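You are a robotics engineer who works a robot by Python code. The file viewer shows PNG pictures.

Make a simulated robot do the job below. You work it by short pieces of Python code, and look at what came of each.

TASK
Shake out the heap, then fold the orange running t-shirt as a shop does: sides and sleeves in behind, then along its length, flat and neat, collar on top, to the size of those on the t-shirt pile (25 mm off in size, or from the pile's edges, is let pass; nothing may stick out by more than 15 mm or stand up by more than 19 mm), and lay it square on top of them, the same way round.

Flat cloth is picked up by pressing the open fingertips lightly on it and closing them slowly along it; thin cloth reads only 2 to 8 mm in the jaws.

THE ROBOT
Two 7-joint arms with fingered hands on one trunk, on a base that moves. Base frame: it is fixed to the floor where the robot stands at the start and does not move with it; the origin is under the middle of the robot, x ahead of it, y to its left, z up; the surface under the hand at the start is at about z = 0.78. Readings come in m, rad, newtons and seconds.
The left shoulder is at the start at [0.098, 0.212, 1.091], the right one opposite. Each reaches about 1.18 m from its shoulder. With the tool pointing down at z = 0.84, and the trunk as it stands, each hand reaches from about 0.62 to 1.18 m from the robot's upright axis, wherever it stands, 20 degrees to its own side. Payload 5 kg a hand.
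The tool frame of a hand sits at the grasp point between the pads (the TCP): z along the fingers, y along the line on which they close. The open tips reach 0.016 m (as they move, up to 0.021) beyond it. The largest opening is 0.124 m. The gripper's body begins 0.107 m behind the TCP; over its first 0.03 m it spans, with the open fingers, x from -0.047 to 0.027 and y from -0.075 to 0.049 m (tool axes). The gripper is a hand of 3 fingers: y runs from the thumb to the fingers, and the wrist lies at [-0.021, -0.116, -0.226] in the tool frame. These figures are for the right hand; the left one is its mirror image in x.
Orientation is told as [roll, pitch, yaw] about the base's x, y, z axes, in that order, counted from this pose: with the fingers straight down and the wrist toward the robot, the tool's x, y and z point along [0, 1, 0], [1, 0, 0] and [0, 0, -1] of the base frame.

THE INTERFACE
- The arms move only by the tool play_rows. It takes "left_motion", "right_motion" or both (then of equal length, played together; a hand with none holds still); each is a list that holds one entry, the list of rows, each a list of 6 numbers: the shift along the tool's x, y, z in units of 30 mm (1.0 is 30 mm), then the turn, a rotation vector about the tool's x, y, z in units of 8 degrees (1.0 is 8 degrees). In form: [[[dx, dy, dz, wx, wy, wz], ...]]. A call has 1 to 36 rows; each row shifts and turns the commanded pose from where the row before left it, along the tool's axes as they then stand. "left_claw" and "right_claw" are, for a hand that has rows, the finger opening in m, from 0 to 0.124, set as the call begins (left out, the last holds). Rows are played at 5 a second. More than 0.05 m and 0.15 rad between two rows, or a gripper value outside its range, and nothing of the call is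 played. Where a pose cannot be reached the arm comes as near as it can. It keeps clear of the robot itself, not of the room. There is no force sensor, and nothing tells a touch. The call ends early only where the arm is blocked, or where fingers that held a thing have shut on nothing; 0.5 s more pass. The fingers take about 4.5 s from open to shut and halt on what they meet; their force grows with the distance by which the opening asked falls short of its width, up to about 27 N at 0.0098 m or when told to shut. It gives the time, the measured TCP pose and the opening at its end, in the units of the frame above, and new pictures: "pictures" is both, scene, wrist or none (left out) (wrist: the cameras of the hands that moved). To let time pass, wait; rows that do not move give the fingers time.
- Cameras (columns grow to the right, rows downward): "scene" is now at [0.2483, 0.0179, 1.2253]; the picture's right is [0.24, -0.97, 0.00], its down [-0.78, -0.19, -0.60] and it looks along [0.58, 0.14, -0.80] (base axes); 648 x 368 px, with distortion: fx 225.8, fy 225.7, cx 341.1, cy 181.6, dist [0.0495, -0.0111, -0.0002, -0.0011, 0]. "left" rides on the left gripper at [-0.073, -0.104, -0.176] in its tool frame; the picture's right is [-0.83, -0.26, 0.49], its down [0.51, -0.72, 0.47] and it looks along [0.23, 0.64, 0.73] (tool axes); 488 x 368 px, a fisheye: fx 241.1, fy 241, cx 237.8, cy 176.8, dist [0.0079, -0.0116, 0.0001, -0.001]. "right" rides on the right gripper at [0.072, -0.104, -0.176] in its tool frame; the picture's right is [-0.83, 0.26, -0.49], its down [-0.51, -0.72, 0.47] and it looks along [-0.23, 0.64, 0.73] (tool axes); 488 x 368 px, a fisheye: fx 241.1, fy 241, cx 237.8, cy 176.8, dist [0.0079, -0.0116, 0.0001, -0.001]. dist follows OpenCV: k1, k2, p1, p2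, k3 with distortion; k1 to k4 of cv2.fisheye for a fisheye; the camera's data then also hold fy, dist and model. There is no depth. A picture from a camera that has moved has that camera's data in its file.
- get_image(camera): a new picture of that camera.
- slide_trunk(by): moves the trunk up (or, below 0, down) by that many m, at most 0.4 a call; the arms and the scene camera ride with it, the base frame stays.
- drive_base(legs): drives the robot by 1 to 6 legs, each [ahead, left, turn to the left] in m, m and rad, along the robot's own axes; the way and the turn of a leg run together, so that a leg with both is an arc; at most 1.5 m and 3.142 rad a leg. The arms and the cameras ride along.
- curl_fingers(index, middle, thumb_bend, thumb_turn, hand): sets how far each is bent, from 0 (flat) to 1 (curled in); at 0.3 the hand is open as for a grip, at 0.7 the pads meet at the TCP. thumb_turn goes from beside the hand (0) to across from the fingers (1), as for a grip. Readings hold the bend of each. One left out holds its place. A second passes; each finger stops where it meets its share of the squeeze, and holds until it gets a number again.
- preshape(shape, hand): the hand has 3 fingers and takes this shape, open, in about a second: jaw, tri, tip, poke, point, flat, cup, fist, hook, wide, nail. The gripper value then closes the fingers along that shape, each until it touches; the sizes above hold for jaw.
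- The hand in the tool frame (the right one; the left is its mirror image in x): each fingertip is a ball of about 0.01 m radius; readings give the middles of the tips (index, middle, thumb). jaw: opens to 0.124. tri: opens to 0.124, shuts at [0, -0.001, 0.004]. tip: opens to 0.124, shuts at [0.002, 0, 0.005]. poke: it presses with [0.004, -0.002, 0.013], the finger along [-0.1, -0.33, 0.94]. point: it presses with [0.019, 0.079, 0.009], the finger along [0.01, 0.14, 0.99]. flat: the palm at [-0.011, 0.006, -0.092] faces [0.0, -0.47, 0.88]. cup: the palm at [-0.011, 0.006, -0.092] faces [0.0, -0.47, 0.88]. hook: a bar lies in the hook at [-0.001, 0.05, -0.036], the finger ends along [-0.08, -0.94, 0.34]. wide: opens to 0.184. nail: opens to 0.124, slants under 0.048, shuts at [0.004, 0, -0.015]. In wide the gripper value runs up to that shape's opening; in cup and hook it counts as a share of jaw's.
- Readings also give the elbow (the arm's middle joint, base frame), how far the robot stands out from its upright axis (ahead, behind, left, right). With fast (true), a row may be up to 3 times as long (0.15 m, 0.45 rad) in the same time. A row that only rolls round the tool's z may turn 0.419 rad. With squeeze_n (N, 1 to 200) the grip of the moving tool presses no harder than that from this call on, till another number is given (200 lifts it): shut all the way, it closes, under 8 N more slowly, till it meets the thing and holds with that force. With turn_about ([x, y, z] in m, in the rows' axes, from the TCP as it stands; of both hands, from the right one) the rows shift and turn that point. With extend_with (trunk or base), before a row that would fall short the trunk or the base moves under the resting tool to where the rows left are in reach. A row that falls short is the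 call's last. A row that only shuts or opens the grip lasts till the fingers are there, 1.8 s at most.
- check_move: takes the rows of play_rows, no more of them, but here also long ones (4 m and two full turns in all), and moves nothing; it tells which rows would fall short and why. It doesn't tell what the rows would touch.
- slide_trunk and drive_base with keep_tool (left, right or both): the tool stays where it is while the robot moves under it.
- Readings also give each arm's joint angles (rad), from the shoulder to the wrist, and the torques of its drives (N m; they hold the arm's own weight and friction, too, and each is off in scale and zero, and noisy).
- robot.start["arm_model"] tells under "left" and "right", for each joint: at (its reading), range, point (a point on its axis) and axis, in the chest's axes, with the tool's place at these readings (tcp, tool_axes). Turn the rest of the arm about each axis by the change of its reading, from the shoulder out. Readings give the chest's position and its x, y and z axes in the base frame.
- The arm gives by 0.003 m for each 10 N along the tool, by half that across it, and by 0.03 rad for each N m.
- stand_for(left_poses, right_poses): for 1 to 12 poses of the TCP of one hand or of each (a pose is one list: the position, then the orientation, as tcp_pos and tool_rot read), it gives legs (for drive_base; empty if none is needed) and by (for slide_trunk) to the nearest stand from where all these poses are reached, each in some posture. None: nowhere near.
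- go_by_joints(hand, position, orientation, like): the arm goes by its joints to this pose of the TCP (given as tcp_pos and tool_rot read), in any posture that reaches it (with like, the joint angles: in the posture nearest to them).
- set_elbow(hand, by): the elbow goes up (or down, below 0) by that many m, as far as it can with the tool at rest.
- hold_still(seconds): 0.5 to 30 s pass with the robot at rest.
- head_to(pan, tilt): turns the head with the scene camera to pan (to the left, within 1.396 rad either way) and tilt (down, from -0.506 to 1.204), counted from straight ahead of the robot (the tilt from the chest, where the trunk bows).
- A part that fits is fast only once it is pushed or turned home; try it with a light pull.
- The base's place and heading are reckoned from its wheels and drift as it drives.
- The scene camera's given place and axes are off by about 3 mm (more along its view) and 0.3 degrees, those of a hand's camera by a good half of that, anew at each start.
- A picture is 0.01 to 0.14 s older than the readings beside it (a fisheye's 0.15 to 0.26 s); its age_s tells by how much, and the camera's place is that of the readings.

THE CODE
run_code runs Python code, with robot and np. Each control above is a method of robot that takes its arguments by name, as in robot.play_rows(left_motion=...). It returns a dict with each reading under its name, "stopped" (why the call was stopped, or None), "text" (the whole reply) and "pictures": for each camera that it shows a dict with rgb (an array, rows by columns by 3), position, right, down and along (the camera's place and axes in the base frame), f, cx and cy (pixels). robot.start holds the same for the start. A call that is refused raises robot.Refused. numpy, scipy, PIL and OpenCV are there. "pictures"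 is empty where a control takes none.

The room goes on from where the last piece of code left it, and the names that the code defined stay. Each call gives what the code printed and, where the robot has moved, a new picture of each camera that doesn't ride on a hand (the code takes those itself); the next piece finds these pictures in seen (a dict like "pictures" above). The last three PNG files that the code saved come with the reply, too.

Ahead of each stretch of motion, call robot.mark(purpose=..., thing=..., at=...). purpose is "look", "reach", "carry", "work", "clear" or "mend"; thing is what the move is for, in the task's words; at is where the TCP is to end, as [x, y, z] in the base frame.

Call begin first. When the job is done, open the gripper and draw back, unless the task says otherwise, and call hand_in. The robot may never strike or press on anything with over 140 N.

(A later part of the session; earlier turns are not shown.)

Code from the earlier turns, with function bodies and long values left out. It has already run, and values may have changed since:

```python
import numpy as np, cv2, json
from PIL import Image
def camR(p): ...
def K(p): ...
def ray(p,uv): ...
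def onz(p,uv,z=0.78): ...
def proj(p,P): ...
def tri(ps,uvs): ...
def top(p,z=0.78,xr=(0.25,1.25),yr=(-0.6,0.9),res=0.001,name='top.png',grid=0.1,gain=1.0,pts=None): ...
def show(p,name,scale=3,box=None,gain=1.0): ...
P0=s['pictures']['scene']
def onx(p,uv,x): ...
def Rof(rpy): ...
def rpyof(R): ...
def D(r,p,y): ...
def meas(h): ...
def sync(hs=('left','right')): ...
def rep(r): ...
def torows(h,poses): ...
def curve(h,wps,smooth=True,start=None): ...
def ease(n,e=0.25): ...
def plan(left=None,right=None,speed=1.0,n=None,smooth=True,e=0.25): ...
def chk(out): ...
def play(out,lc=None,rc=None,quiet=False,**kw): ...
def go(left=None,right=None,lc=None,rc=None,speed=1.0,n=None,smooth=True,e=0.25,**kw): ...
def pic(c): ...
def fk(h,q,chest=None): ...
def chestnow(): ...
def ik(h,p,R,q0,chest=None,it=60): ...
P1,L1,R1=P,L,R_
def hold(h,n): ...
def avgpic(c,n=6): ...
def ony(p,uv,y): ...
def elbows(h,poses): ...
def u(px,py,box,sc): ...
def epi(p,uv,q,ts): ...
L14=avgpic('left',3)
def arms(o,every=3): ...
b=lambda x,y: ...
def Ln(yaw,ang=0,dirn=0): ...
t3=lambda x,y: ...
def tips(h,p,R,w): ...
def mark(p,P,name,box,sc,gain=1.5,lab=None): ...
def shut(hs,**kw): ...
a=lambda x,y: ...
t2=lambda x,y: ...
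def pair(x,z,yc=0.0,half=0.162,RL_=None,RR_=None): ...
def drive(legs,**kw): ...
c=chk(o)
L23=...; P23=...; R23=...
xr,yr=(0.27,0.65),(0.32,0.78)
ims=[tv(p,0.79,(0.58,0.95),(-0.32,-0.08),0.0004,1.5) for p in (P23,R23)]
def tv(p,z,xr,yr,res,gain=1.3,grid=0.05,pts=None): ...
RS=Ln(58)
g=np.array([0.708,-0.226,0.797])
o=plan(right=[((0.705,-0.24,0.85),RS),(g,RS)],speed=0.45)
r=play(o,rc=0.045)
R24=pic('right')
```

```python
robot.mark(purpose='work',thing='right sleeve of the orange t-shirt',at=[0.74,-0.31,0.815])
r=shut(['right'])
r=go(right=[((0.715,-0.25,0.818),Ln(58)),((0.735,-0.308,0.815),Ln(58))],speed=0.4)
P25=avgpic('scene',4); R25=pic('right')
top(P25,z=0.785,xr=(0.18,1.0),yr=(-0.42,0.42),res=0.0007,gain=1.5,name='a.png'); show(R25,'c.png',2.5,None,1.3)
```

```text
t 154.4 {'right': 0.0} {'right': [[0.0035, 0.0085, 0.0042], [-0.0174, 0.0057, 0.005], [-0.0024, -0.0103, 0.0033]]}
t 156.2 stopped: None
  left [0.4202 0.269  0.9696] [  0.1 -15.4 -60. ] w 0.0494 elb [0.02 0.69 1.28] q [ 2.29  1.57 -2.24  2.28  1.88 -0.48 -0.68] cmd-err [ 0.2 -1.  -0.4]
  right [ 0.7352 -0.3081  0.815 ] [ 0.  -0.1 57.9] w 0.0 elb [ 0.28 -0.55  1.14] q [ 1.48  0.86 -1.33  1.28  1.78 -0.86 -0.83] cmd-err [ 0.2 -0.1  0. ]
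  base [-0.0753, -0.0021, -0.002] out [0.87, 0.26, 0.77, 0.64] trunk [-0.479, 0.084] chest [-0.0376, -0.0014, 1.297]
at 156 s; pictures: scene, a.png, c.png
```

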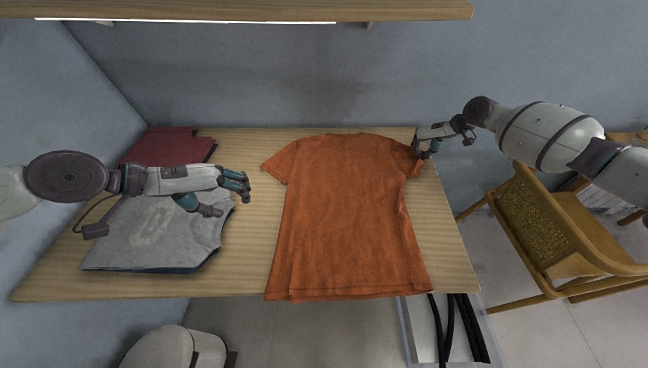

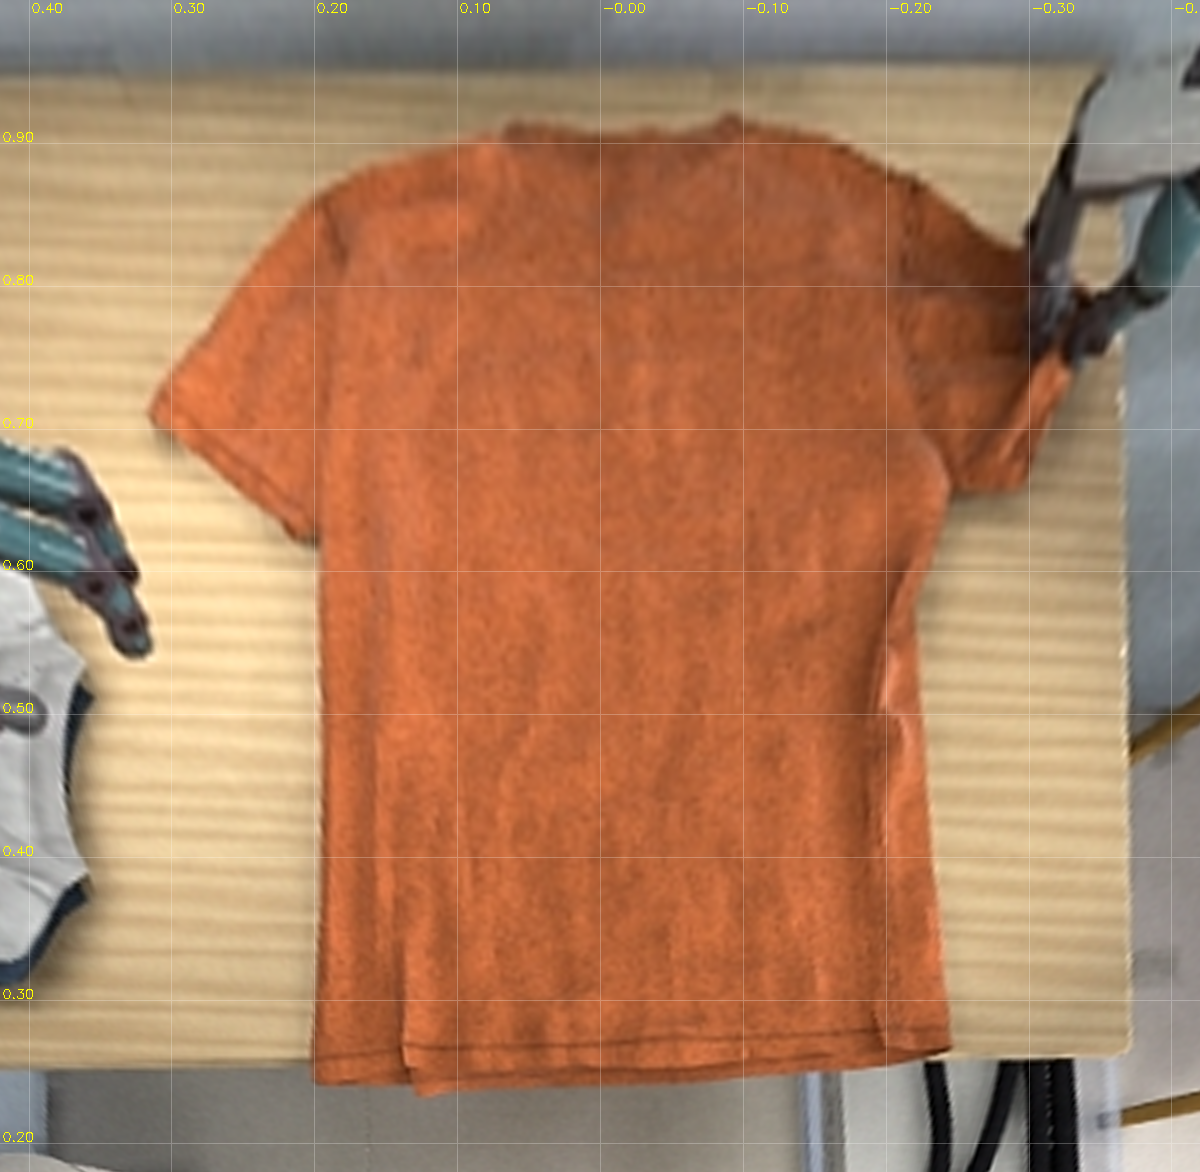

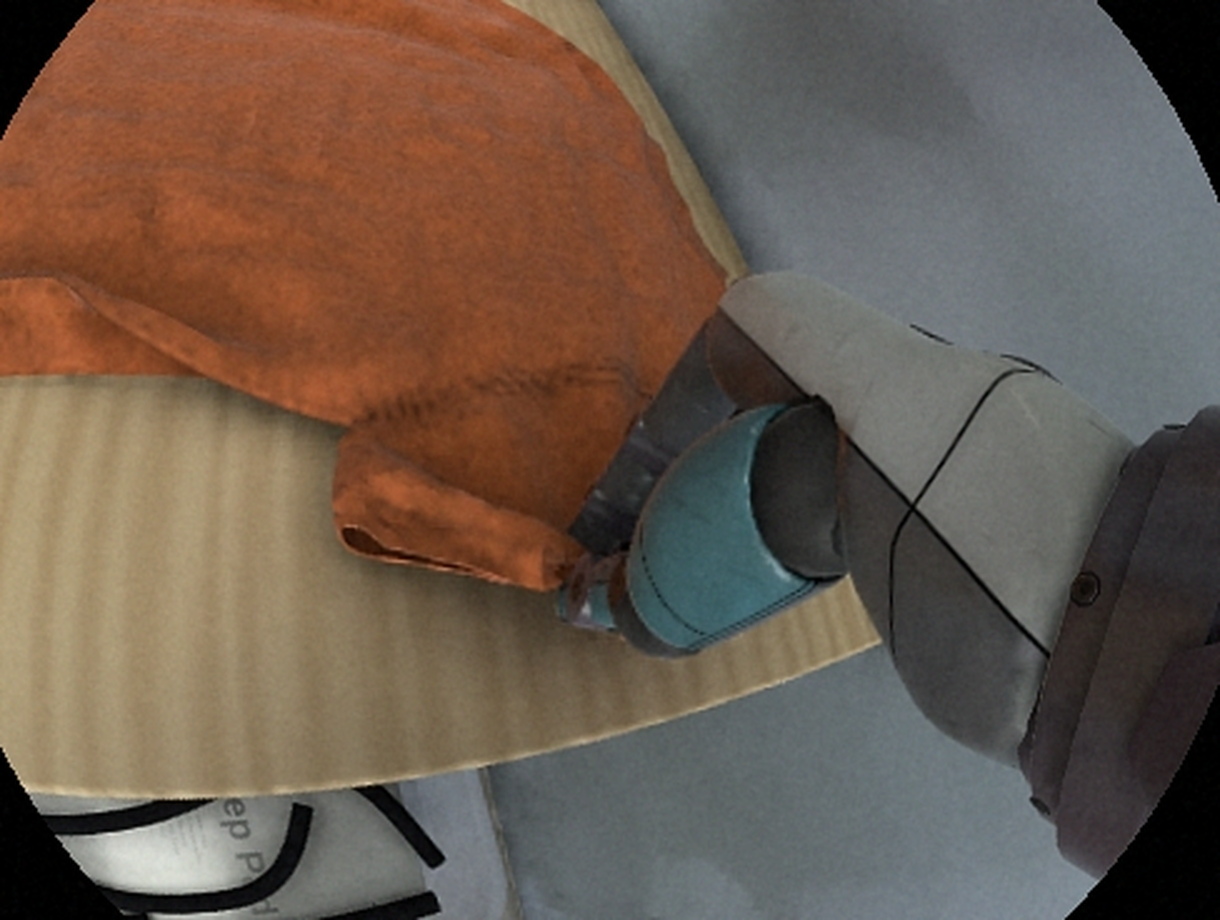

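```python
RH=Ln(-88); g=np.array([0.290,-0.233,0.7965])
o=plan(left=[((0.34,0.0,0.93),Ln(-78,8,-70)),((0.292,-0.21,0.87),RH),((0.29,-0.233,0.825),RH)],speed=0.9)
c=chk(o); arms(o,4)
if 'every row' in c['text']:
    robot.mark(purpose='reach',thing='right hem corner of the orange t-shirt',at=list(map(float,g)))
    r=play(o,lc=0.045)
    L26=avgpic('left',3); 
    Image.fromarray(tv(L26,0.783,(0.2,0.5),(-0.35,-0.05),0.0003,1.3)).save('a.png'); show(L26,'b.png',2.5,None,1.3)
```

```text
CHECK 18 rows: every row is in reach
left fingertips at the last pose, as now bent (base frame): [[0.284, -0.268, 0.819], [0.308, -0.267, 0.819], [0.29, -0.198, 0.82]]
 0 | l tcp[0.42 0.26 0.97] wr[0.35 0.42 1.16] el[0.02 0.69 1.28] e0.000 | r tcp[ 0.74 -0.31  0.82] wr[ 0.69 -0.42  1.04] el[ 0.28 -0.55  1.14] e0.000 gap 0.67
 4 | l tcp[0.38 0.14 0.95] wr[0.34 0.29 1.15] el[0.14 0.66 1.31] e0.000 | r tcp[ 0.74 -0.31  0.82] wr[ 0.69 -0.42  1.04] el[ 0.28 -0.55  1.14] e0.000 gap 0.59
 8 | l tcp[0.34 0.   0.93] wr[0.33 0.15 1.14] el[0.3  0.57 1.28] e0.000 | r tcp[ 0.74 -0.31  0.82] wr[ 0.69 -0.42  1.04] el[ 0.28 -0.55  1.14] e0.000 gap 0.51
12 | l tcp[ 0.3  -0.15  0.9 ] wr[ 0.31 -0.02  1.12] el[0.42 0.39 1.23] e0.000 | r tcp[ 0.74 -0.31  0.82] wr[ 0.69 -0.42  1.04] el[ 0.28 -0.55  1.14] e0.000 gap 0.41
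16 | l tcp[ 0.29 -0.23  0.84] wr[ 0.31 -0.11  1.06] el[0.44 0.29 1.19] e0.000 | r tcp[ 0.74 -0.31  0.82] wr[ 0.69 -0.42  1.04] el[ 0.28 -0.55  1.14] e0.000 gap 0.36
17 | l tcp[ 0.29 -0.23  0.82] wr[ 0.31 -0.12  1.05] el[0.44 0.29 1.18] e0.000 | r tcp[ 0.74 -0.31  0.82] wr[ 0.69 -0.42  1.04] el[ 0.28 -0.55  1.14] e0.000 gap 0.36
t 160.5 stopped: None
  left [ 0.2917 -0.2335  0.8242] [  0.1  -0.1 -87.7] w 0.0451 elb [0.43 0.3  1.15] q [ 1.69  0.25 -1.91  2.1   0.79 -0.8   0.58] cmd-err [ 1.7 -0.5 -0.8]
  right [ 0.7351 -0.3081  0.8153] [-0.1  0.  57.8] w 0.0 elb [ 0.28 -0.55  1.14] q [ 1.48  0.87 -1.33  1.28  1.78 -0.86 -0.82] cmd-err [ 0.1 -0.1  0.3]
  base [-0.0753, -0.0021, -0.002] out [0.87, 0.26, 0.38, 0.64] trunk [-0.479, 0.084] chest [-0.0375, -0.0014, 1.2967]
at 160 s; pictures: scene, a.png, b.png
```

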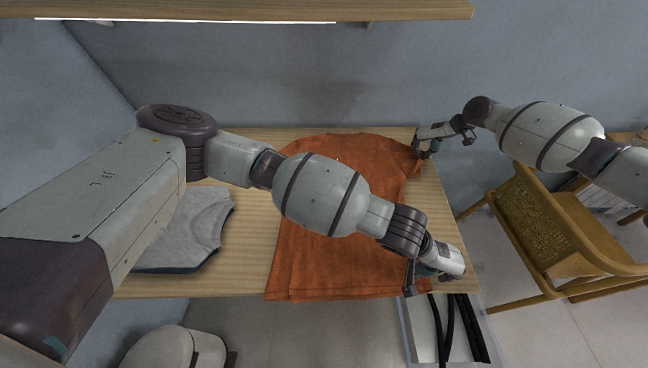

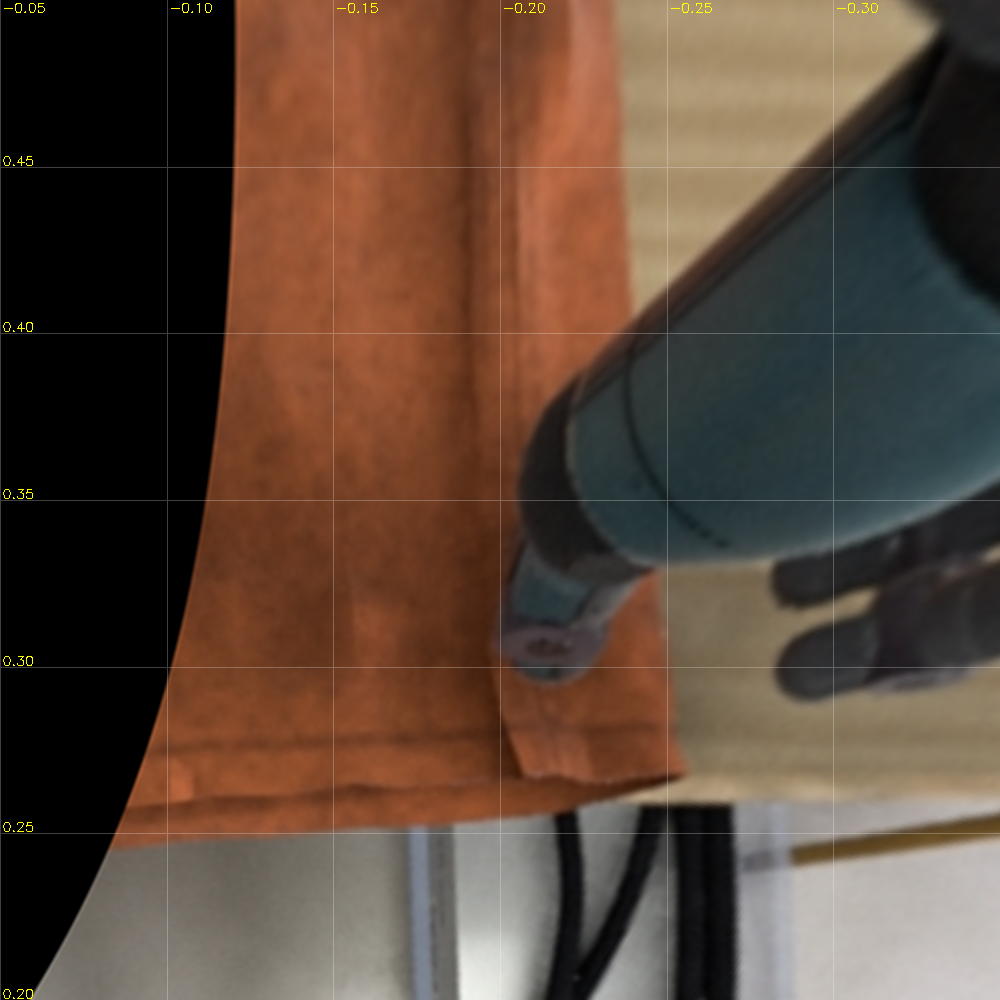

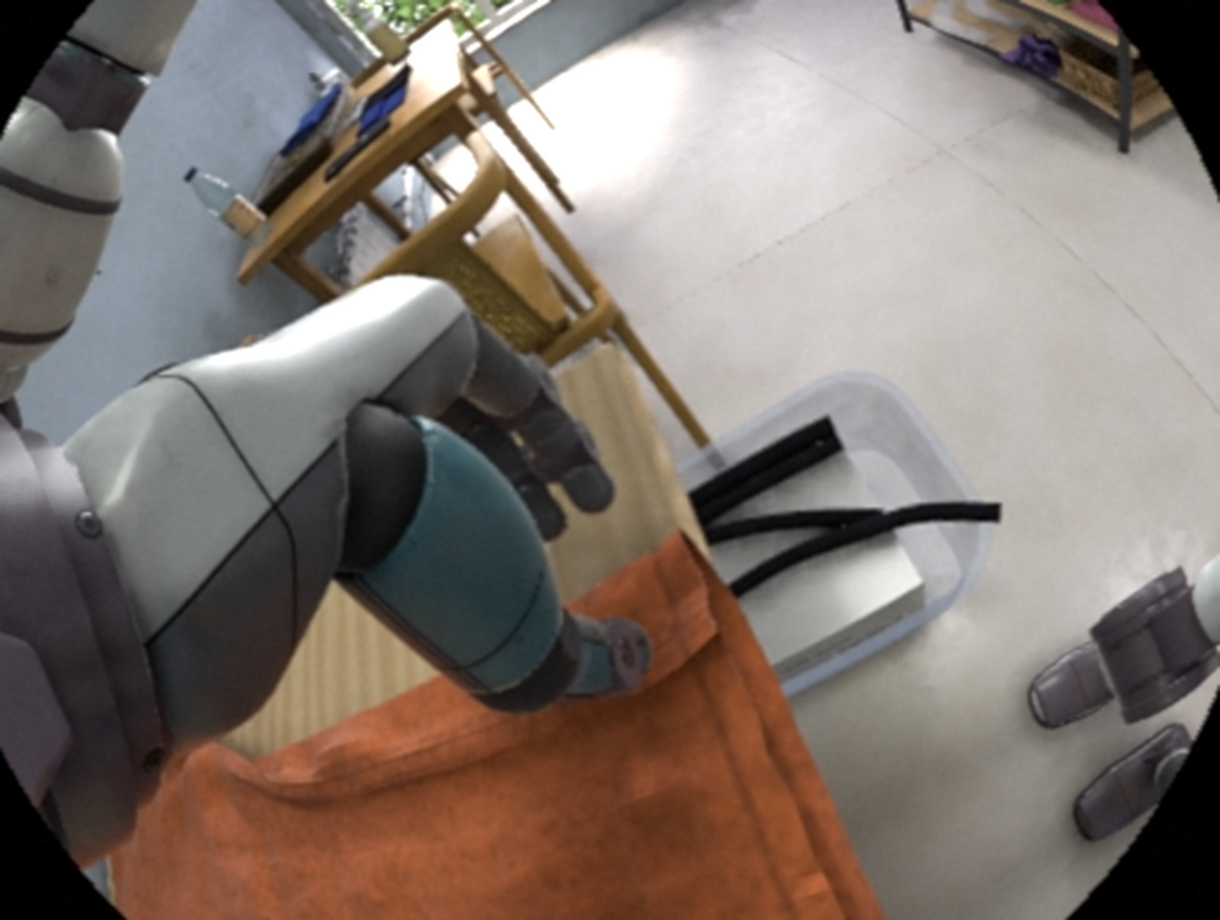

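```python
Image.fromarray(tv(L23,0.783,(0.2,0.7),(0.0,0.26),0.0004,1.4)).save('a.png')
show(L26,'b.png',7,(40,190,330,368),1.4)
show(P25,'c.png',8,(255,215,440,310),1.8)
```

```text
at 160 s; pictures: a.png, c.png
```

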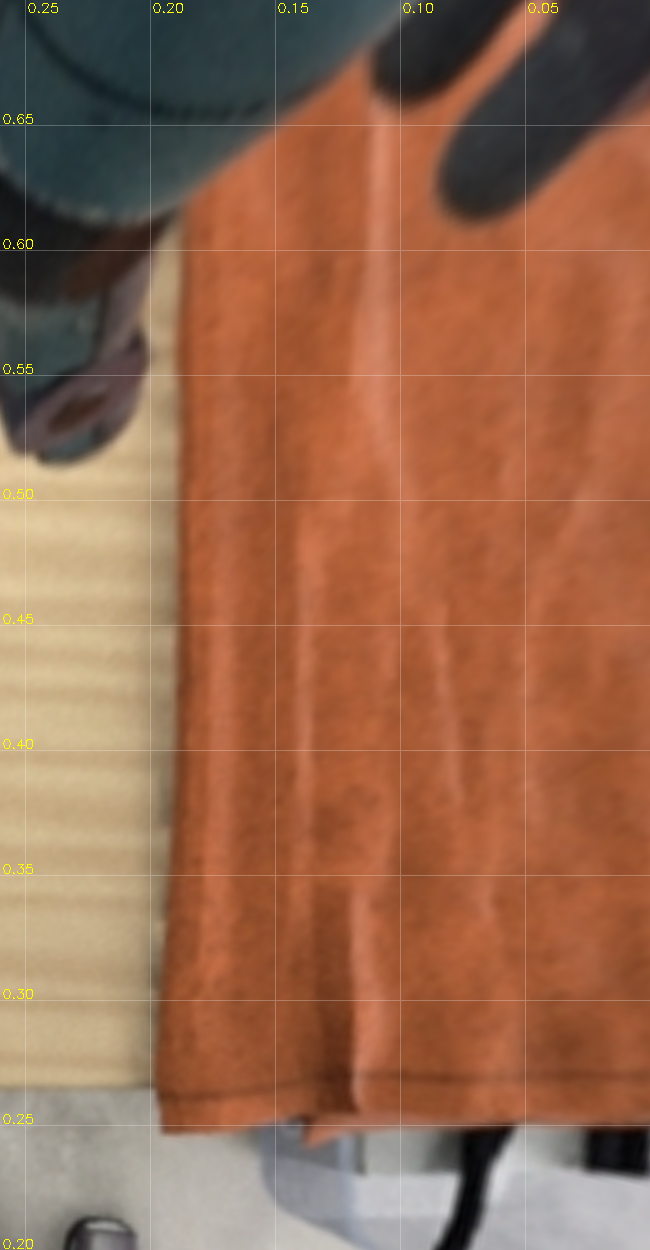

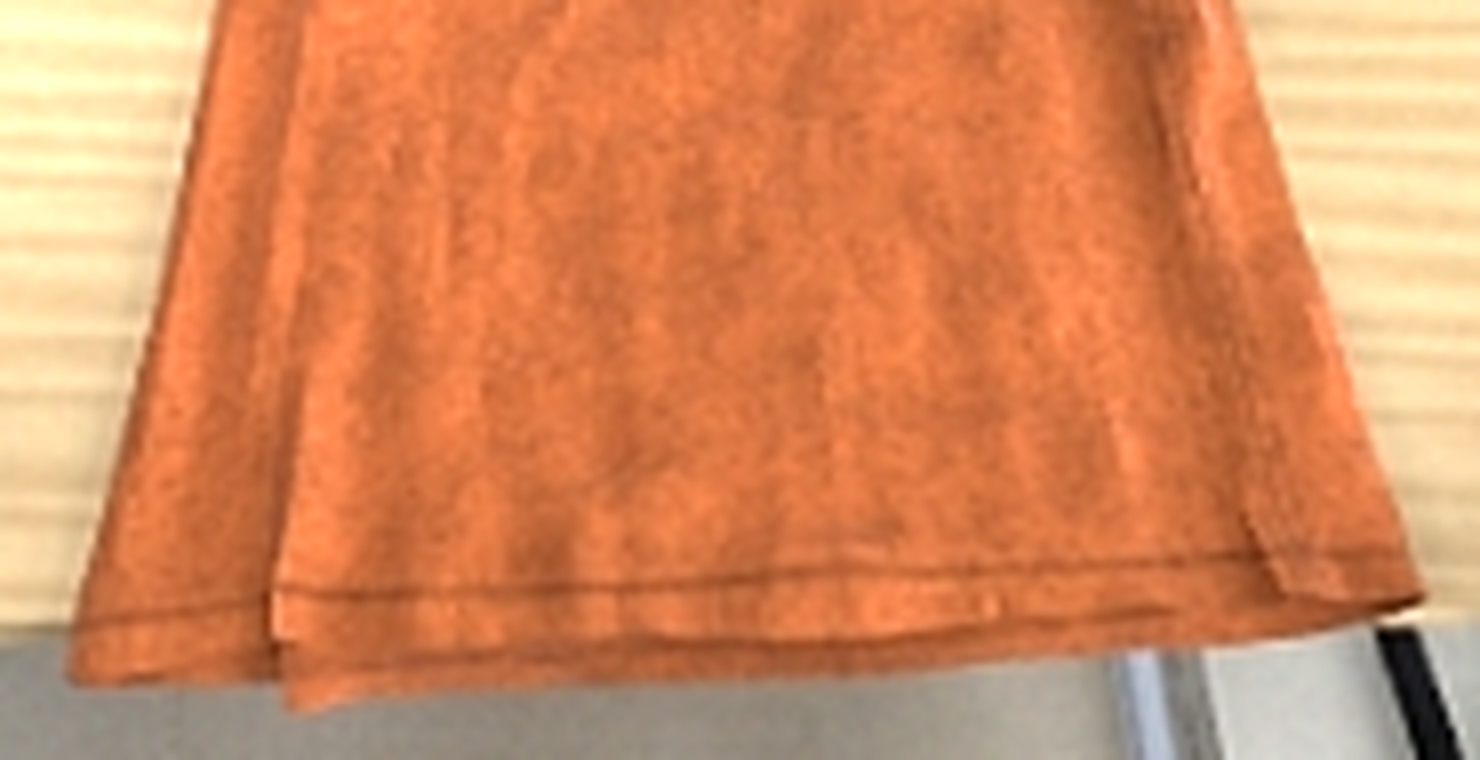

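```python
RH=Ln(-88,10,-90); g=np.array([0.292,-0.203,0.804])
print(tips('left',g,RH,0.035))
robot.mark(purpose='reach',thing='right hem corner of the orange t-shirt',at=list(map(float,g)))
r=go(left=[(g+[0,0,0.012],RH),(g,RH)],lc=0.035,n=5)
L27=pic('left'); show(L27,'a.png',5,(150,120,350,320),1.4)
o=plan(left=[(g+[0,-0.008,-0.001],RH)],n=3,e=0); r=play(o,lc=0.0,quiet=True)
r=shut(['left'])
robot.mark(purpose='work',thing='right hem corner of the orange t-shirt',at=[0.295,-0.265,0.815])
r=go(left=[((0.293,-0.235,0.83),Ln(-88,5,-90)),((0.295,-0.265,0.818),Ln(-88))],n=7)
L28=avgpic('left',2); show(L28,'b.png',2.5,None,1.3)
P28=avgpic('scene',3); top(P28,z=0.785,xr=(0.18,1.0),yr=(-0.42,0.42),res=0.0007,gain=1.5,name='c.png')
```

```text
[[0.285, -0.232, 0.801], [0.309, -0.231, 0.801], [0.291, -0.176, 0.793]]
t 161.9 stopped: None
  left [ 0.293  -0.2037  0.8053] [ -0.5 -10.2 -88.1] w 0.0358 elb [0.4  0.37 1.12] q [ 1.59  0.42 -1.92  2.14  0.62 -0.6   0.55] cmd-err [ 1.  -0.7  1.3]
  right [ 0.7351 -0.3078  0.8158] [-0.1  0.  57.8] w 0.0 elb [ 0.28 -0.55  1.14] q [ 1.48  0.87 -1.33  1.28  1.78 -0.86 -0.82] cmd-err [0.1 0.2 0.8]
  base [-0.0753, -0.0021, -0.002] out [0.87, 0.26, 0.45, 0.64] trunk [-0.479, 0.084] chest [-0.0379, -0.0012, 1.2969]
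t 164.0 {'left': 0.0} {'left': [[-0.0076, 0.0015, 0.0055], [0.0162, 0.0023, 0.0061], [0.0009, -0.0114, 0.0055]]}
t 165.9 stopped: None
  left [ 0.2963 -0.2653  0.817 ] [ -0.1   0.  -87.9] w 0.0 elb [0.44 0.26 1.15] q [ 1.68  0.18 -1.9   2.03  0.81 -0.79  0.57] cmd-err [ 1.3 -0.3 -1. ]
  right [ 0.7351 -0.3077  0.8153] [-0.1  0.  57.9] w 0.0 elb [ 0.28 -0.55  1.14] q [ 1.48  0.86 -1.33  1.28  1.78 -0.86 -0.82] cmd-err [0.1 0.3 0.3]
  base [-0.0753, -0.0021, -0.002] out [0.87, 0.26, 0.35, 0.64] trunk [-0.479, 0.084] chest [-0.0378, -0.0013, 1.2977]
at 166 s; pictures: scene, a.png, b.png, c.png
```

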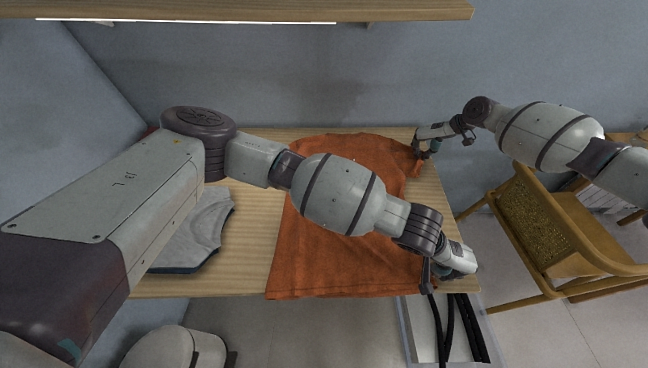

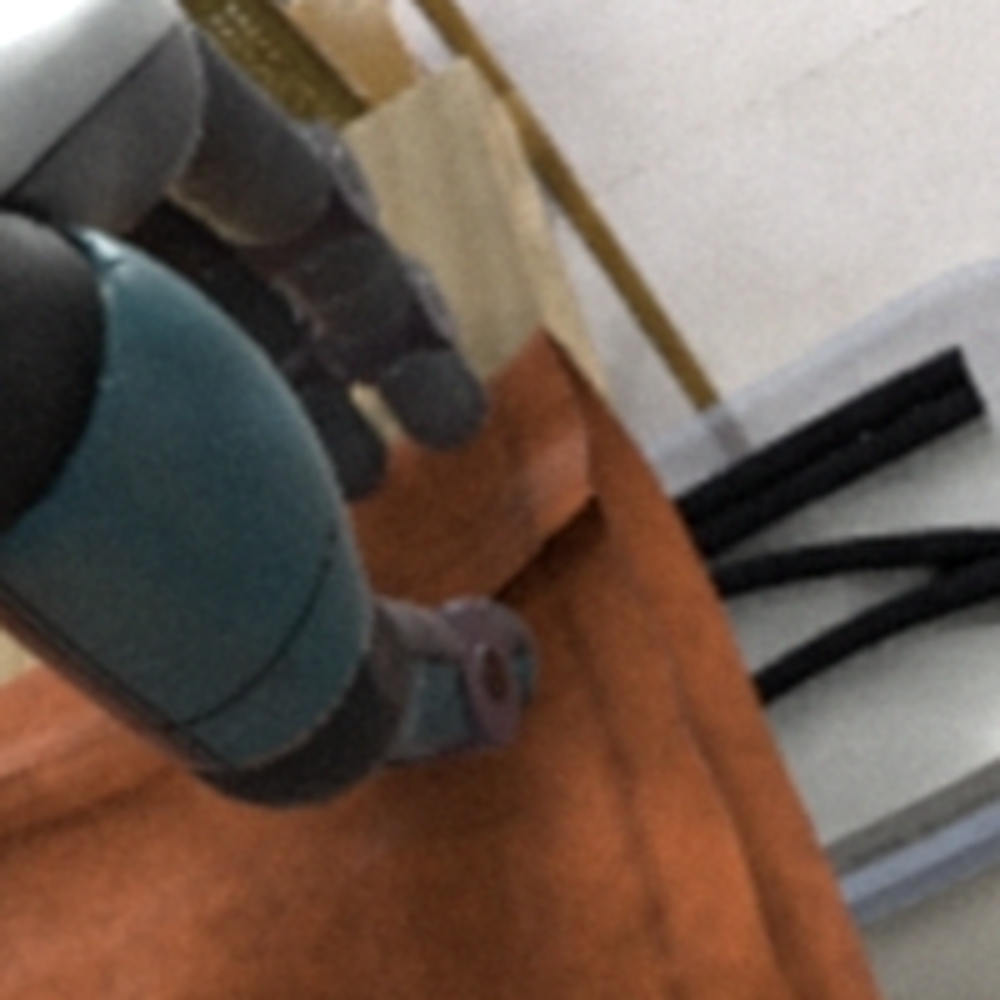

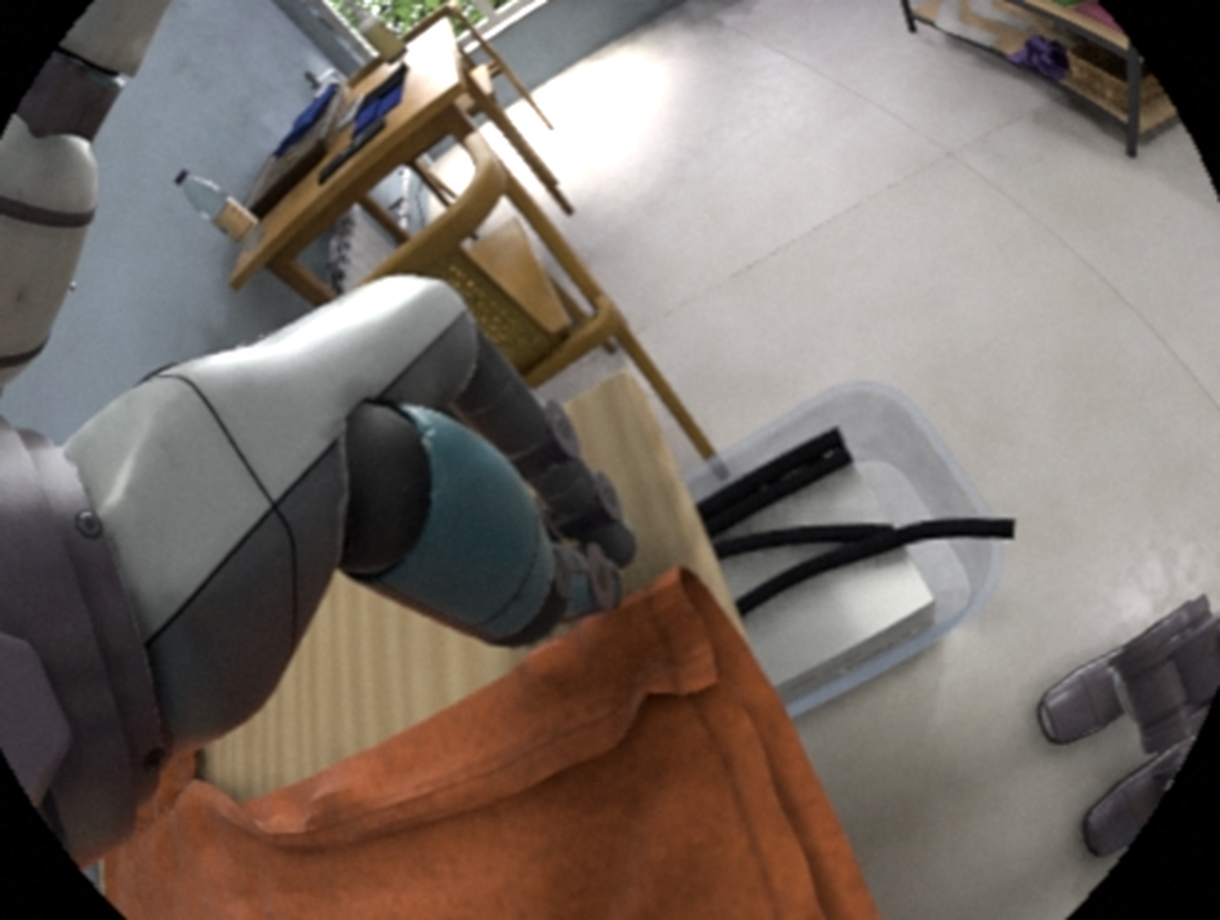

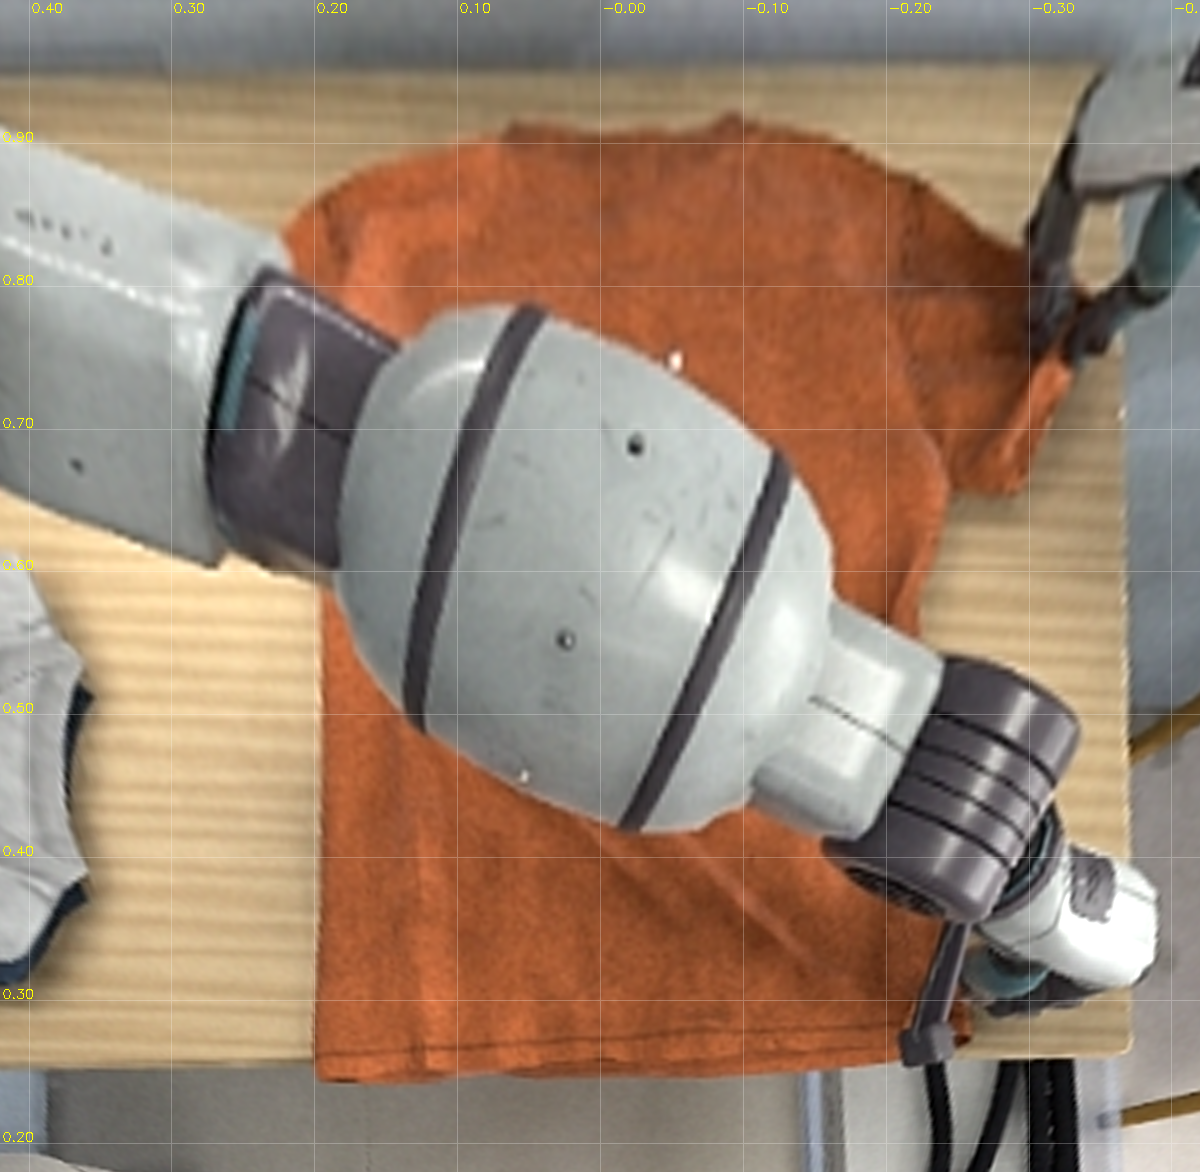

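```python
L28=avgpic('left',6); R28=avgpic('right',4); P28=avgpic('scene',6)
Image.fromarray(np.hstack([tv(L28,0.785,(0.2,0.68),(-0.33,-0.10),0.0004,1.4),tv(L26,0.785,(0.2,0.68),(-0.33,-0.10),0.0004,1.4)])).save('a.png')
show(L28,'b.png',7,(170,200,330,330),1.5)
show(P28,'c.png',8,(255,215,440,310),1.8)
```

```text
at 166 s; pictures: a.png, b.png, c.png
```

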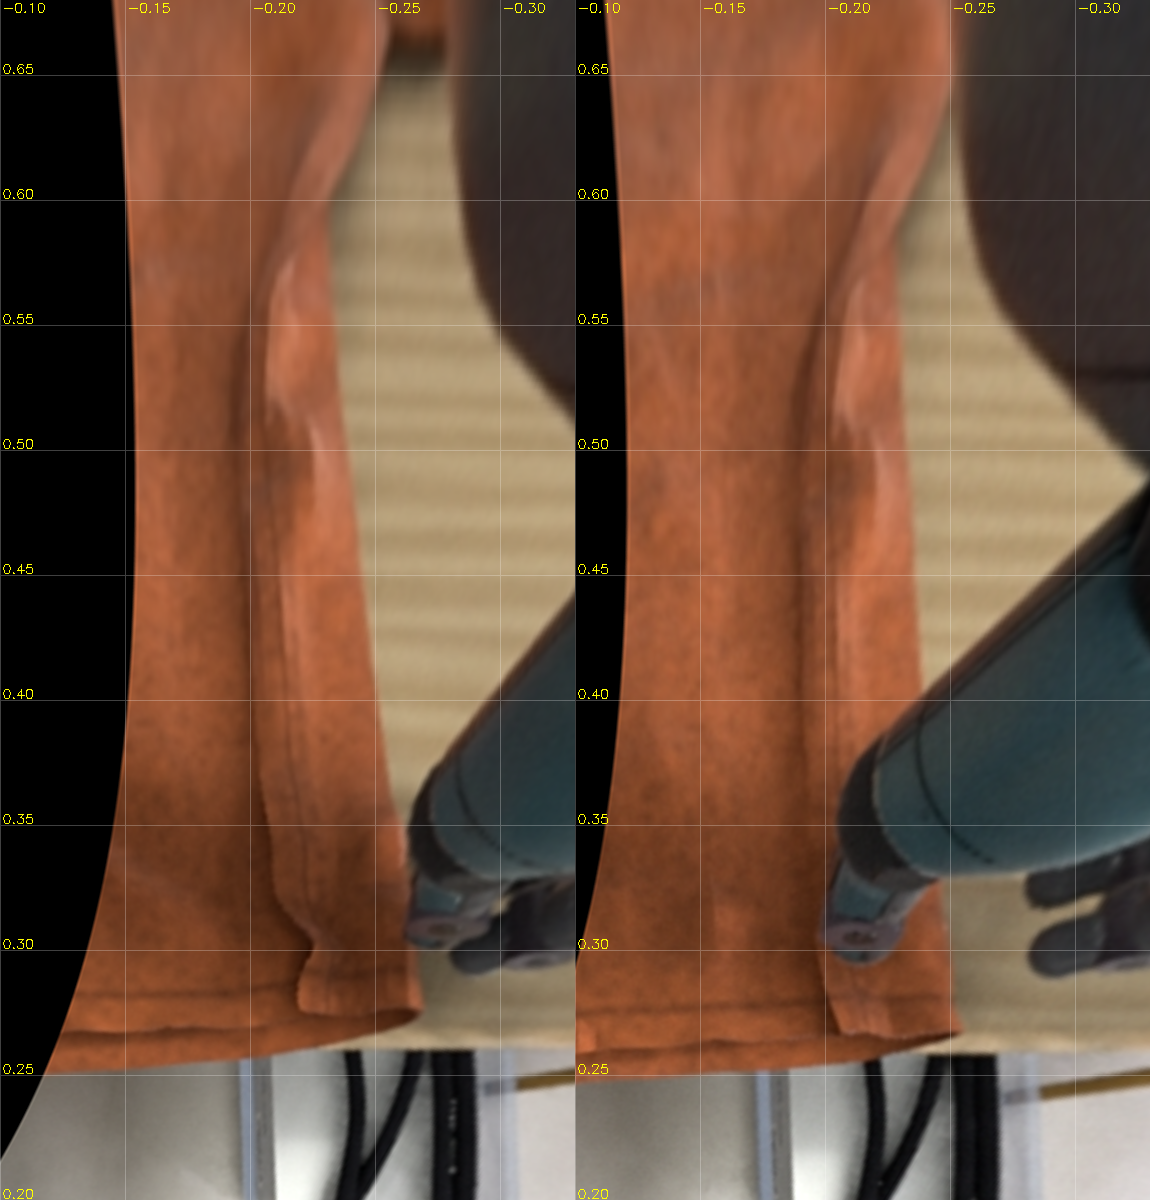

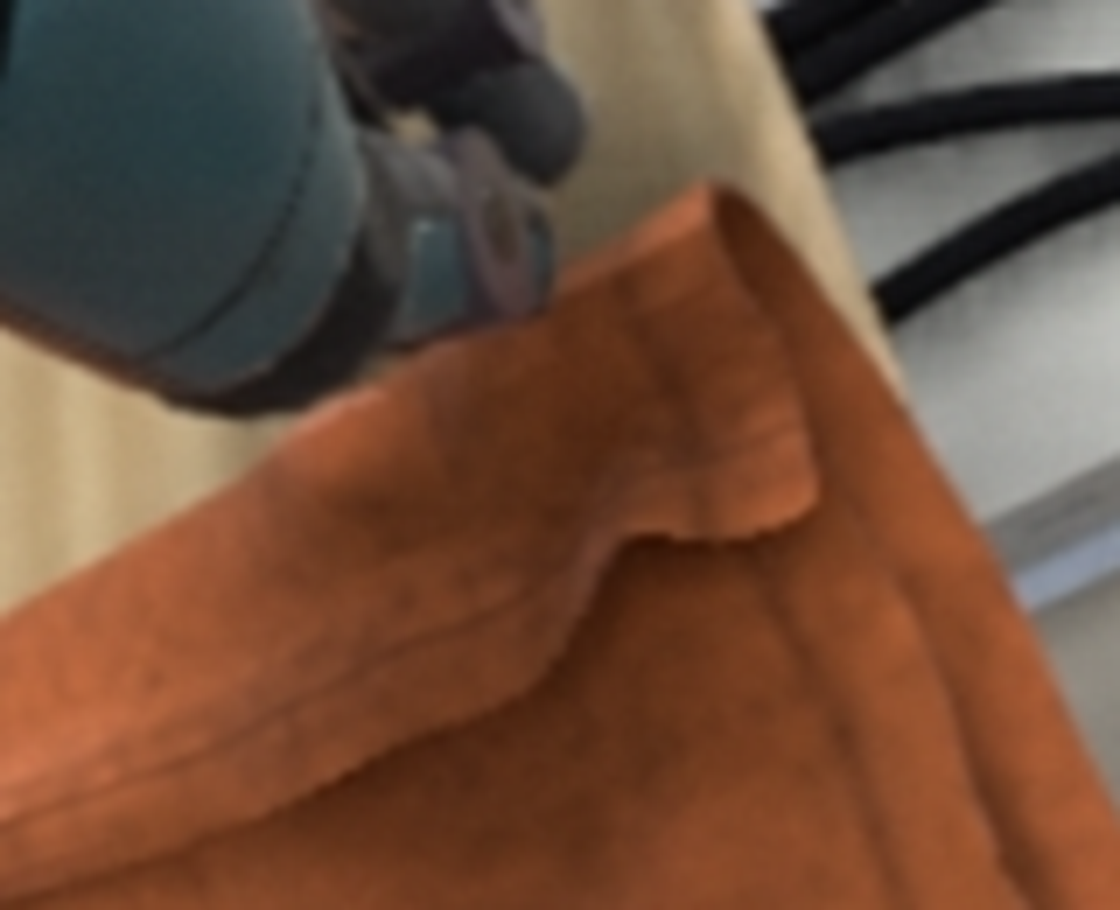

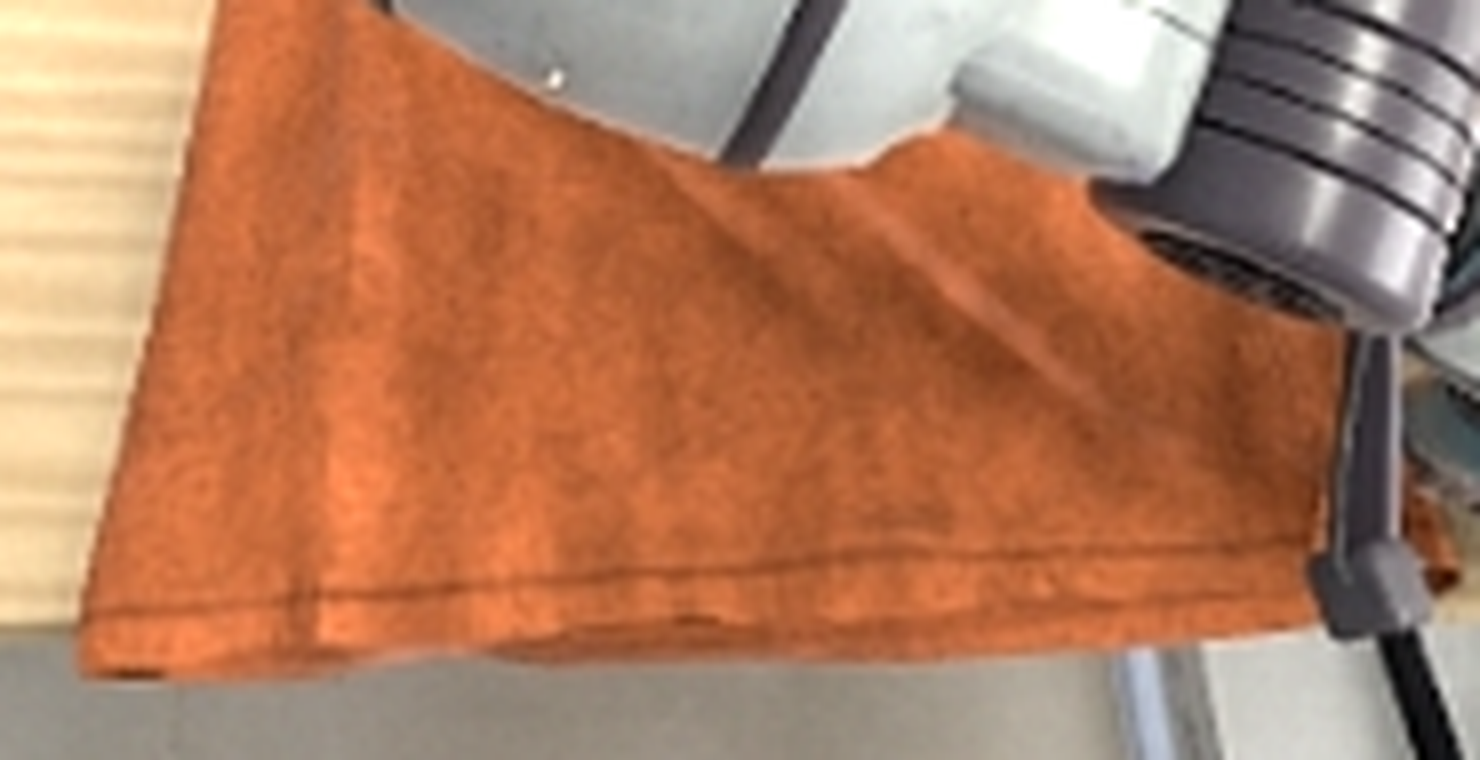

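```python
RH=Ln(-88); g=np.array([0.300,-0.255,0.797])
robot.mark(purpose='reach',thing='right hem corner of the orange t-shirt',at=list(map(float,g)))
r=play(hold(['left'],1),lc=0.042,quiet=True)
r=go(left=[(g,RH)],n=3)
L29=pic('left'); show(L29,'a.png',5,(150,120,350,320),1.4)
o=plan(left=[(g+[0,0.012,0],RH)],n=5,e=0); r=play(o,lc=0.0,quiet=True)
r=shut(['left']); rep(r)
L29=pic('left'); show(L29,'b.png',5,(150,120,350,320),1.4)
```

```text
t 168.6 stopped: None
  left [ 0.3006 -0.2562  0.8005] [  0.    0.2 -87.9] w 0.0408 elb [0.44 0.27 1.14] q [ 1.68  0.2  -1.93  2.01  0.8  -0.76  0.56] cmd-err [ 0.6 -1.2  3.5]
  right [ 0.7343 -0.3076  0.8153] [-0.1  0.  57.8] w 0.0 elb [ 0.28 -0.55  1.14] q [ 1.48  0.87 -1.33  1.28  1.78 -0.86 -0.82] cmd-err [-0.7  0.4  0.3]
  base [-0.0754, -0.0021, -0.002] out [0.87, 0.26, 0.36, 0.64] trunk [-0.479, 0.084] chest [-0.0385, -0.0009, 1.2969]
t 170.8 {'left': 0.0} {'left': [[-0.0058, 0.0055, 0.0046], [0.0151, 0.0016, 0.0035], [0.0019, -0.0132, 0.0029]]}
t 170.8 stopped: None
  left [ 0.3002 -0.2437  0.8006] [ -0.1   0.1 -87.9] w 0.0 elb [0.43 0.28 1.14] q [ 1.68  0.22 -1.93  2.04  0.79 -0.76  0.56] cmd-err [ 0.2 -0.7  3.6]
  right [ 0.7346 -0.3076  0.8154] [-0.1  0.  57.8] w 0.0 elb [ 0.28 -0.55  1.14] q [ 1.48  0.87 -1.33  1.28  1.78 -0.86 -0.82] cmd-err [-0.4  0.4  0.4]
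  base [-0.0753, -0.0021, -0.002] out [0.87, 0.26, 0.37, 0.64] trunk [-0.479, 0.084] chest [-0.0381, -0.001, 1.2967]
at 171 s; pictures: scene, a.png, b.png
```

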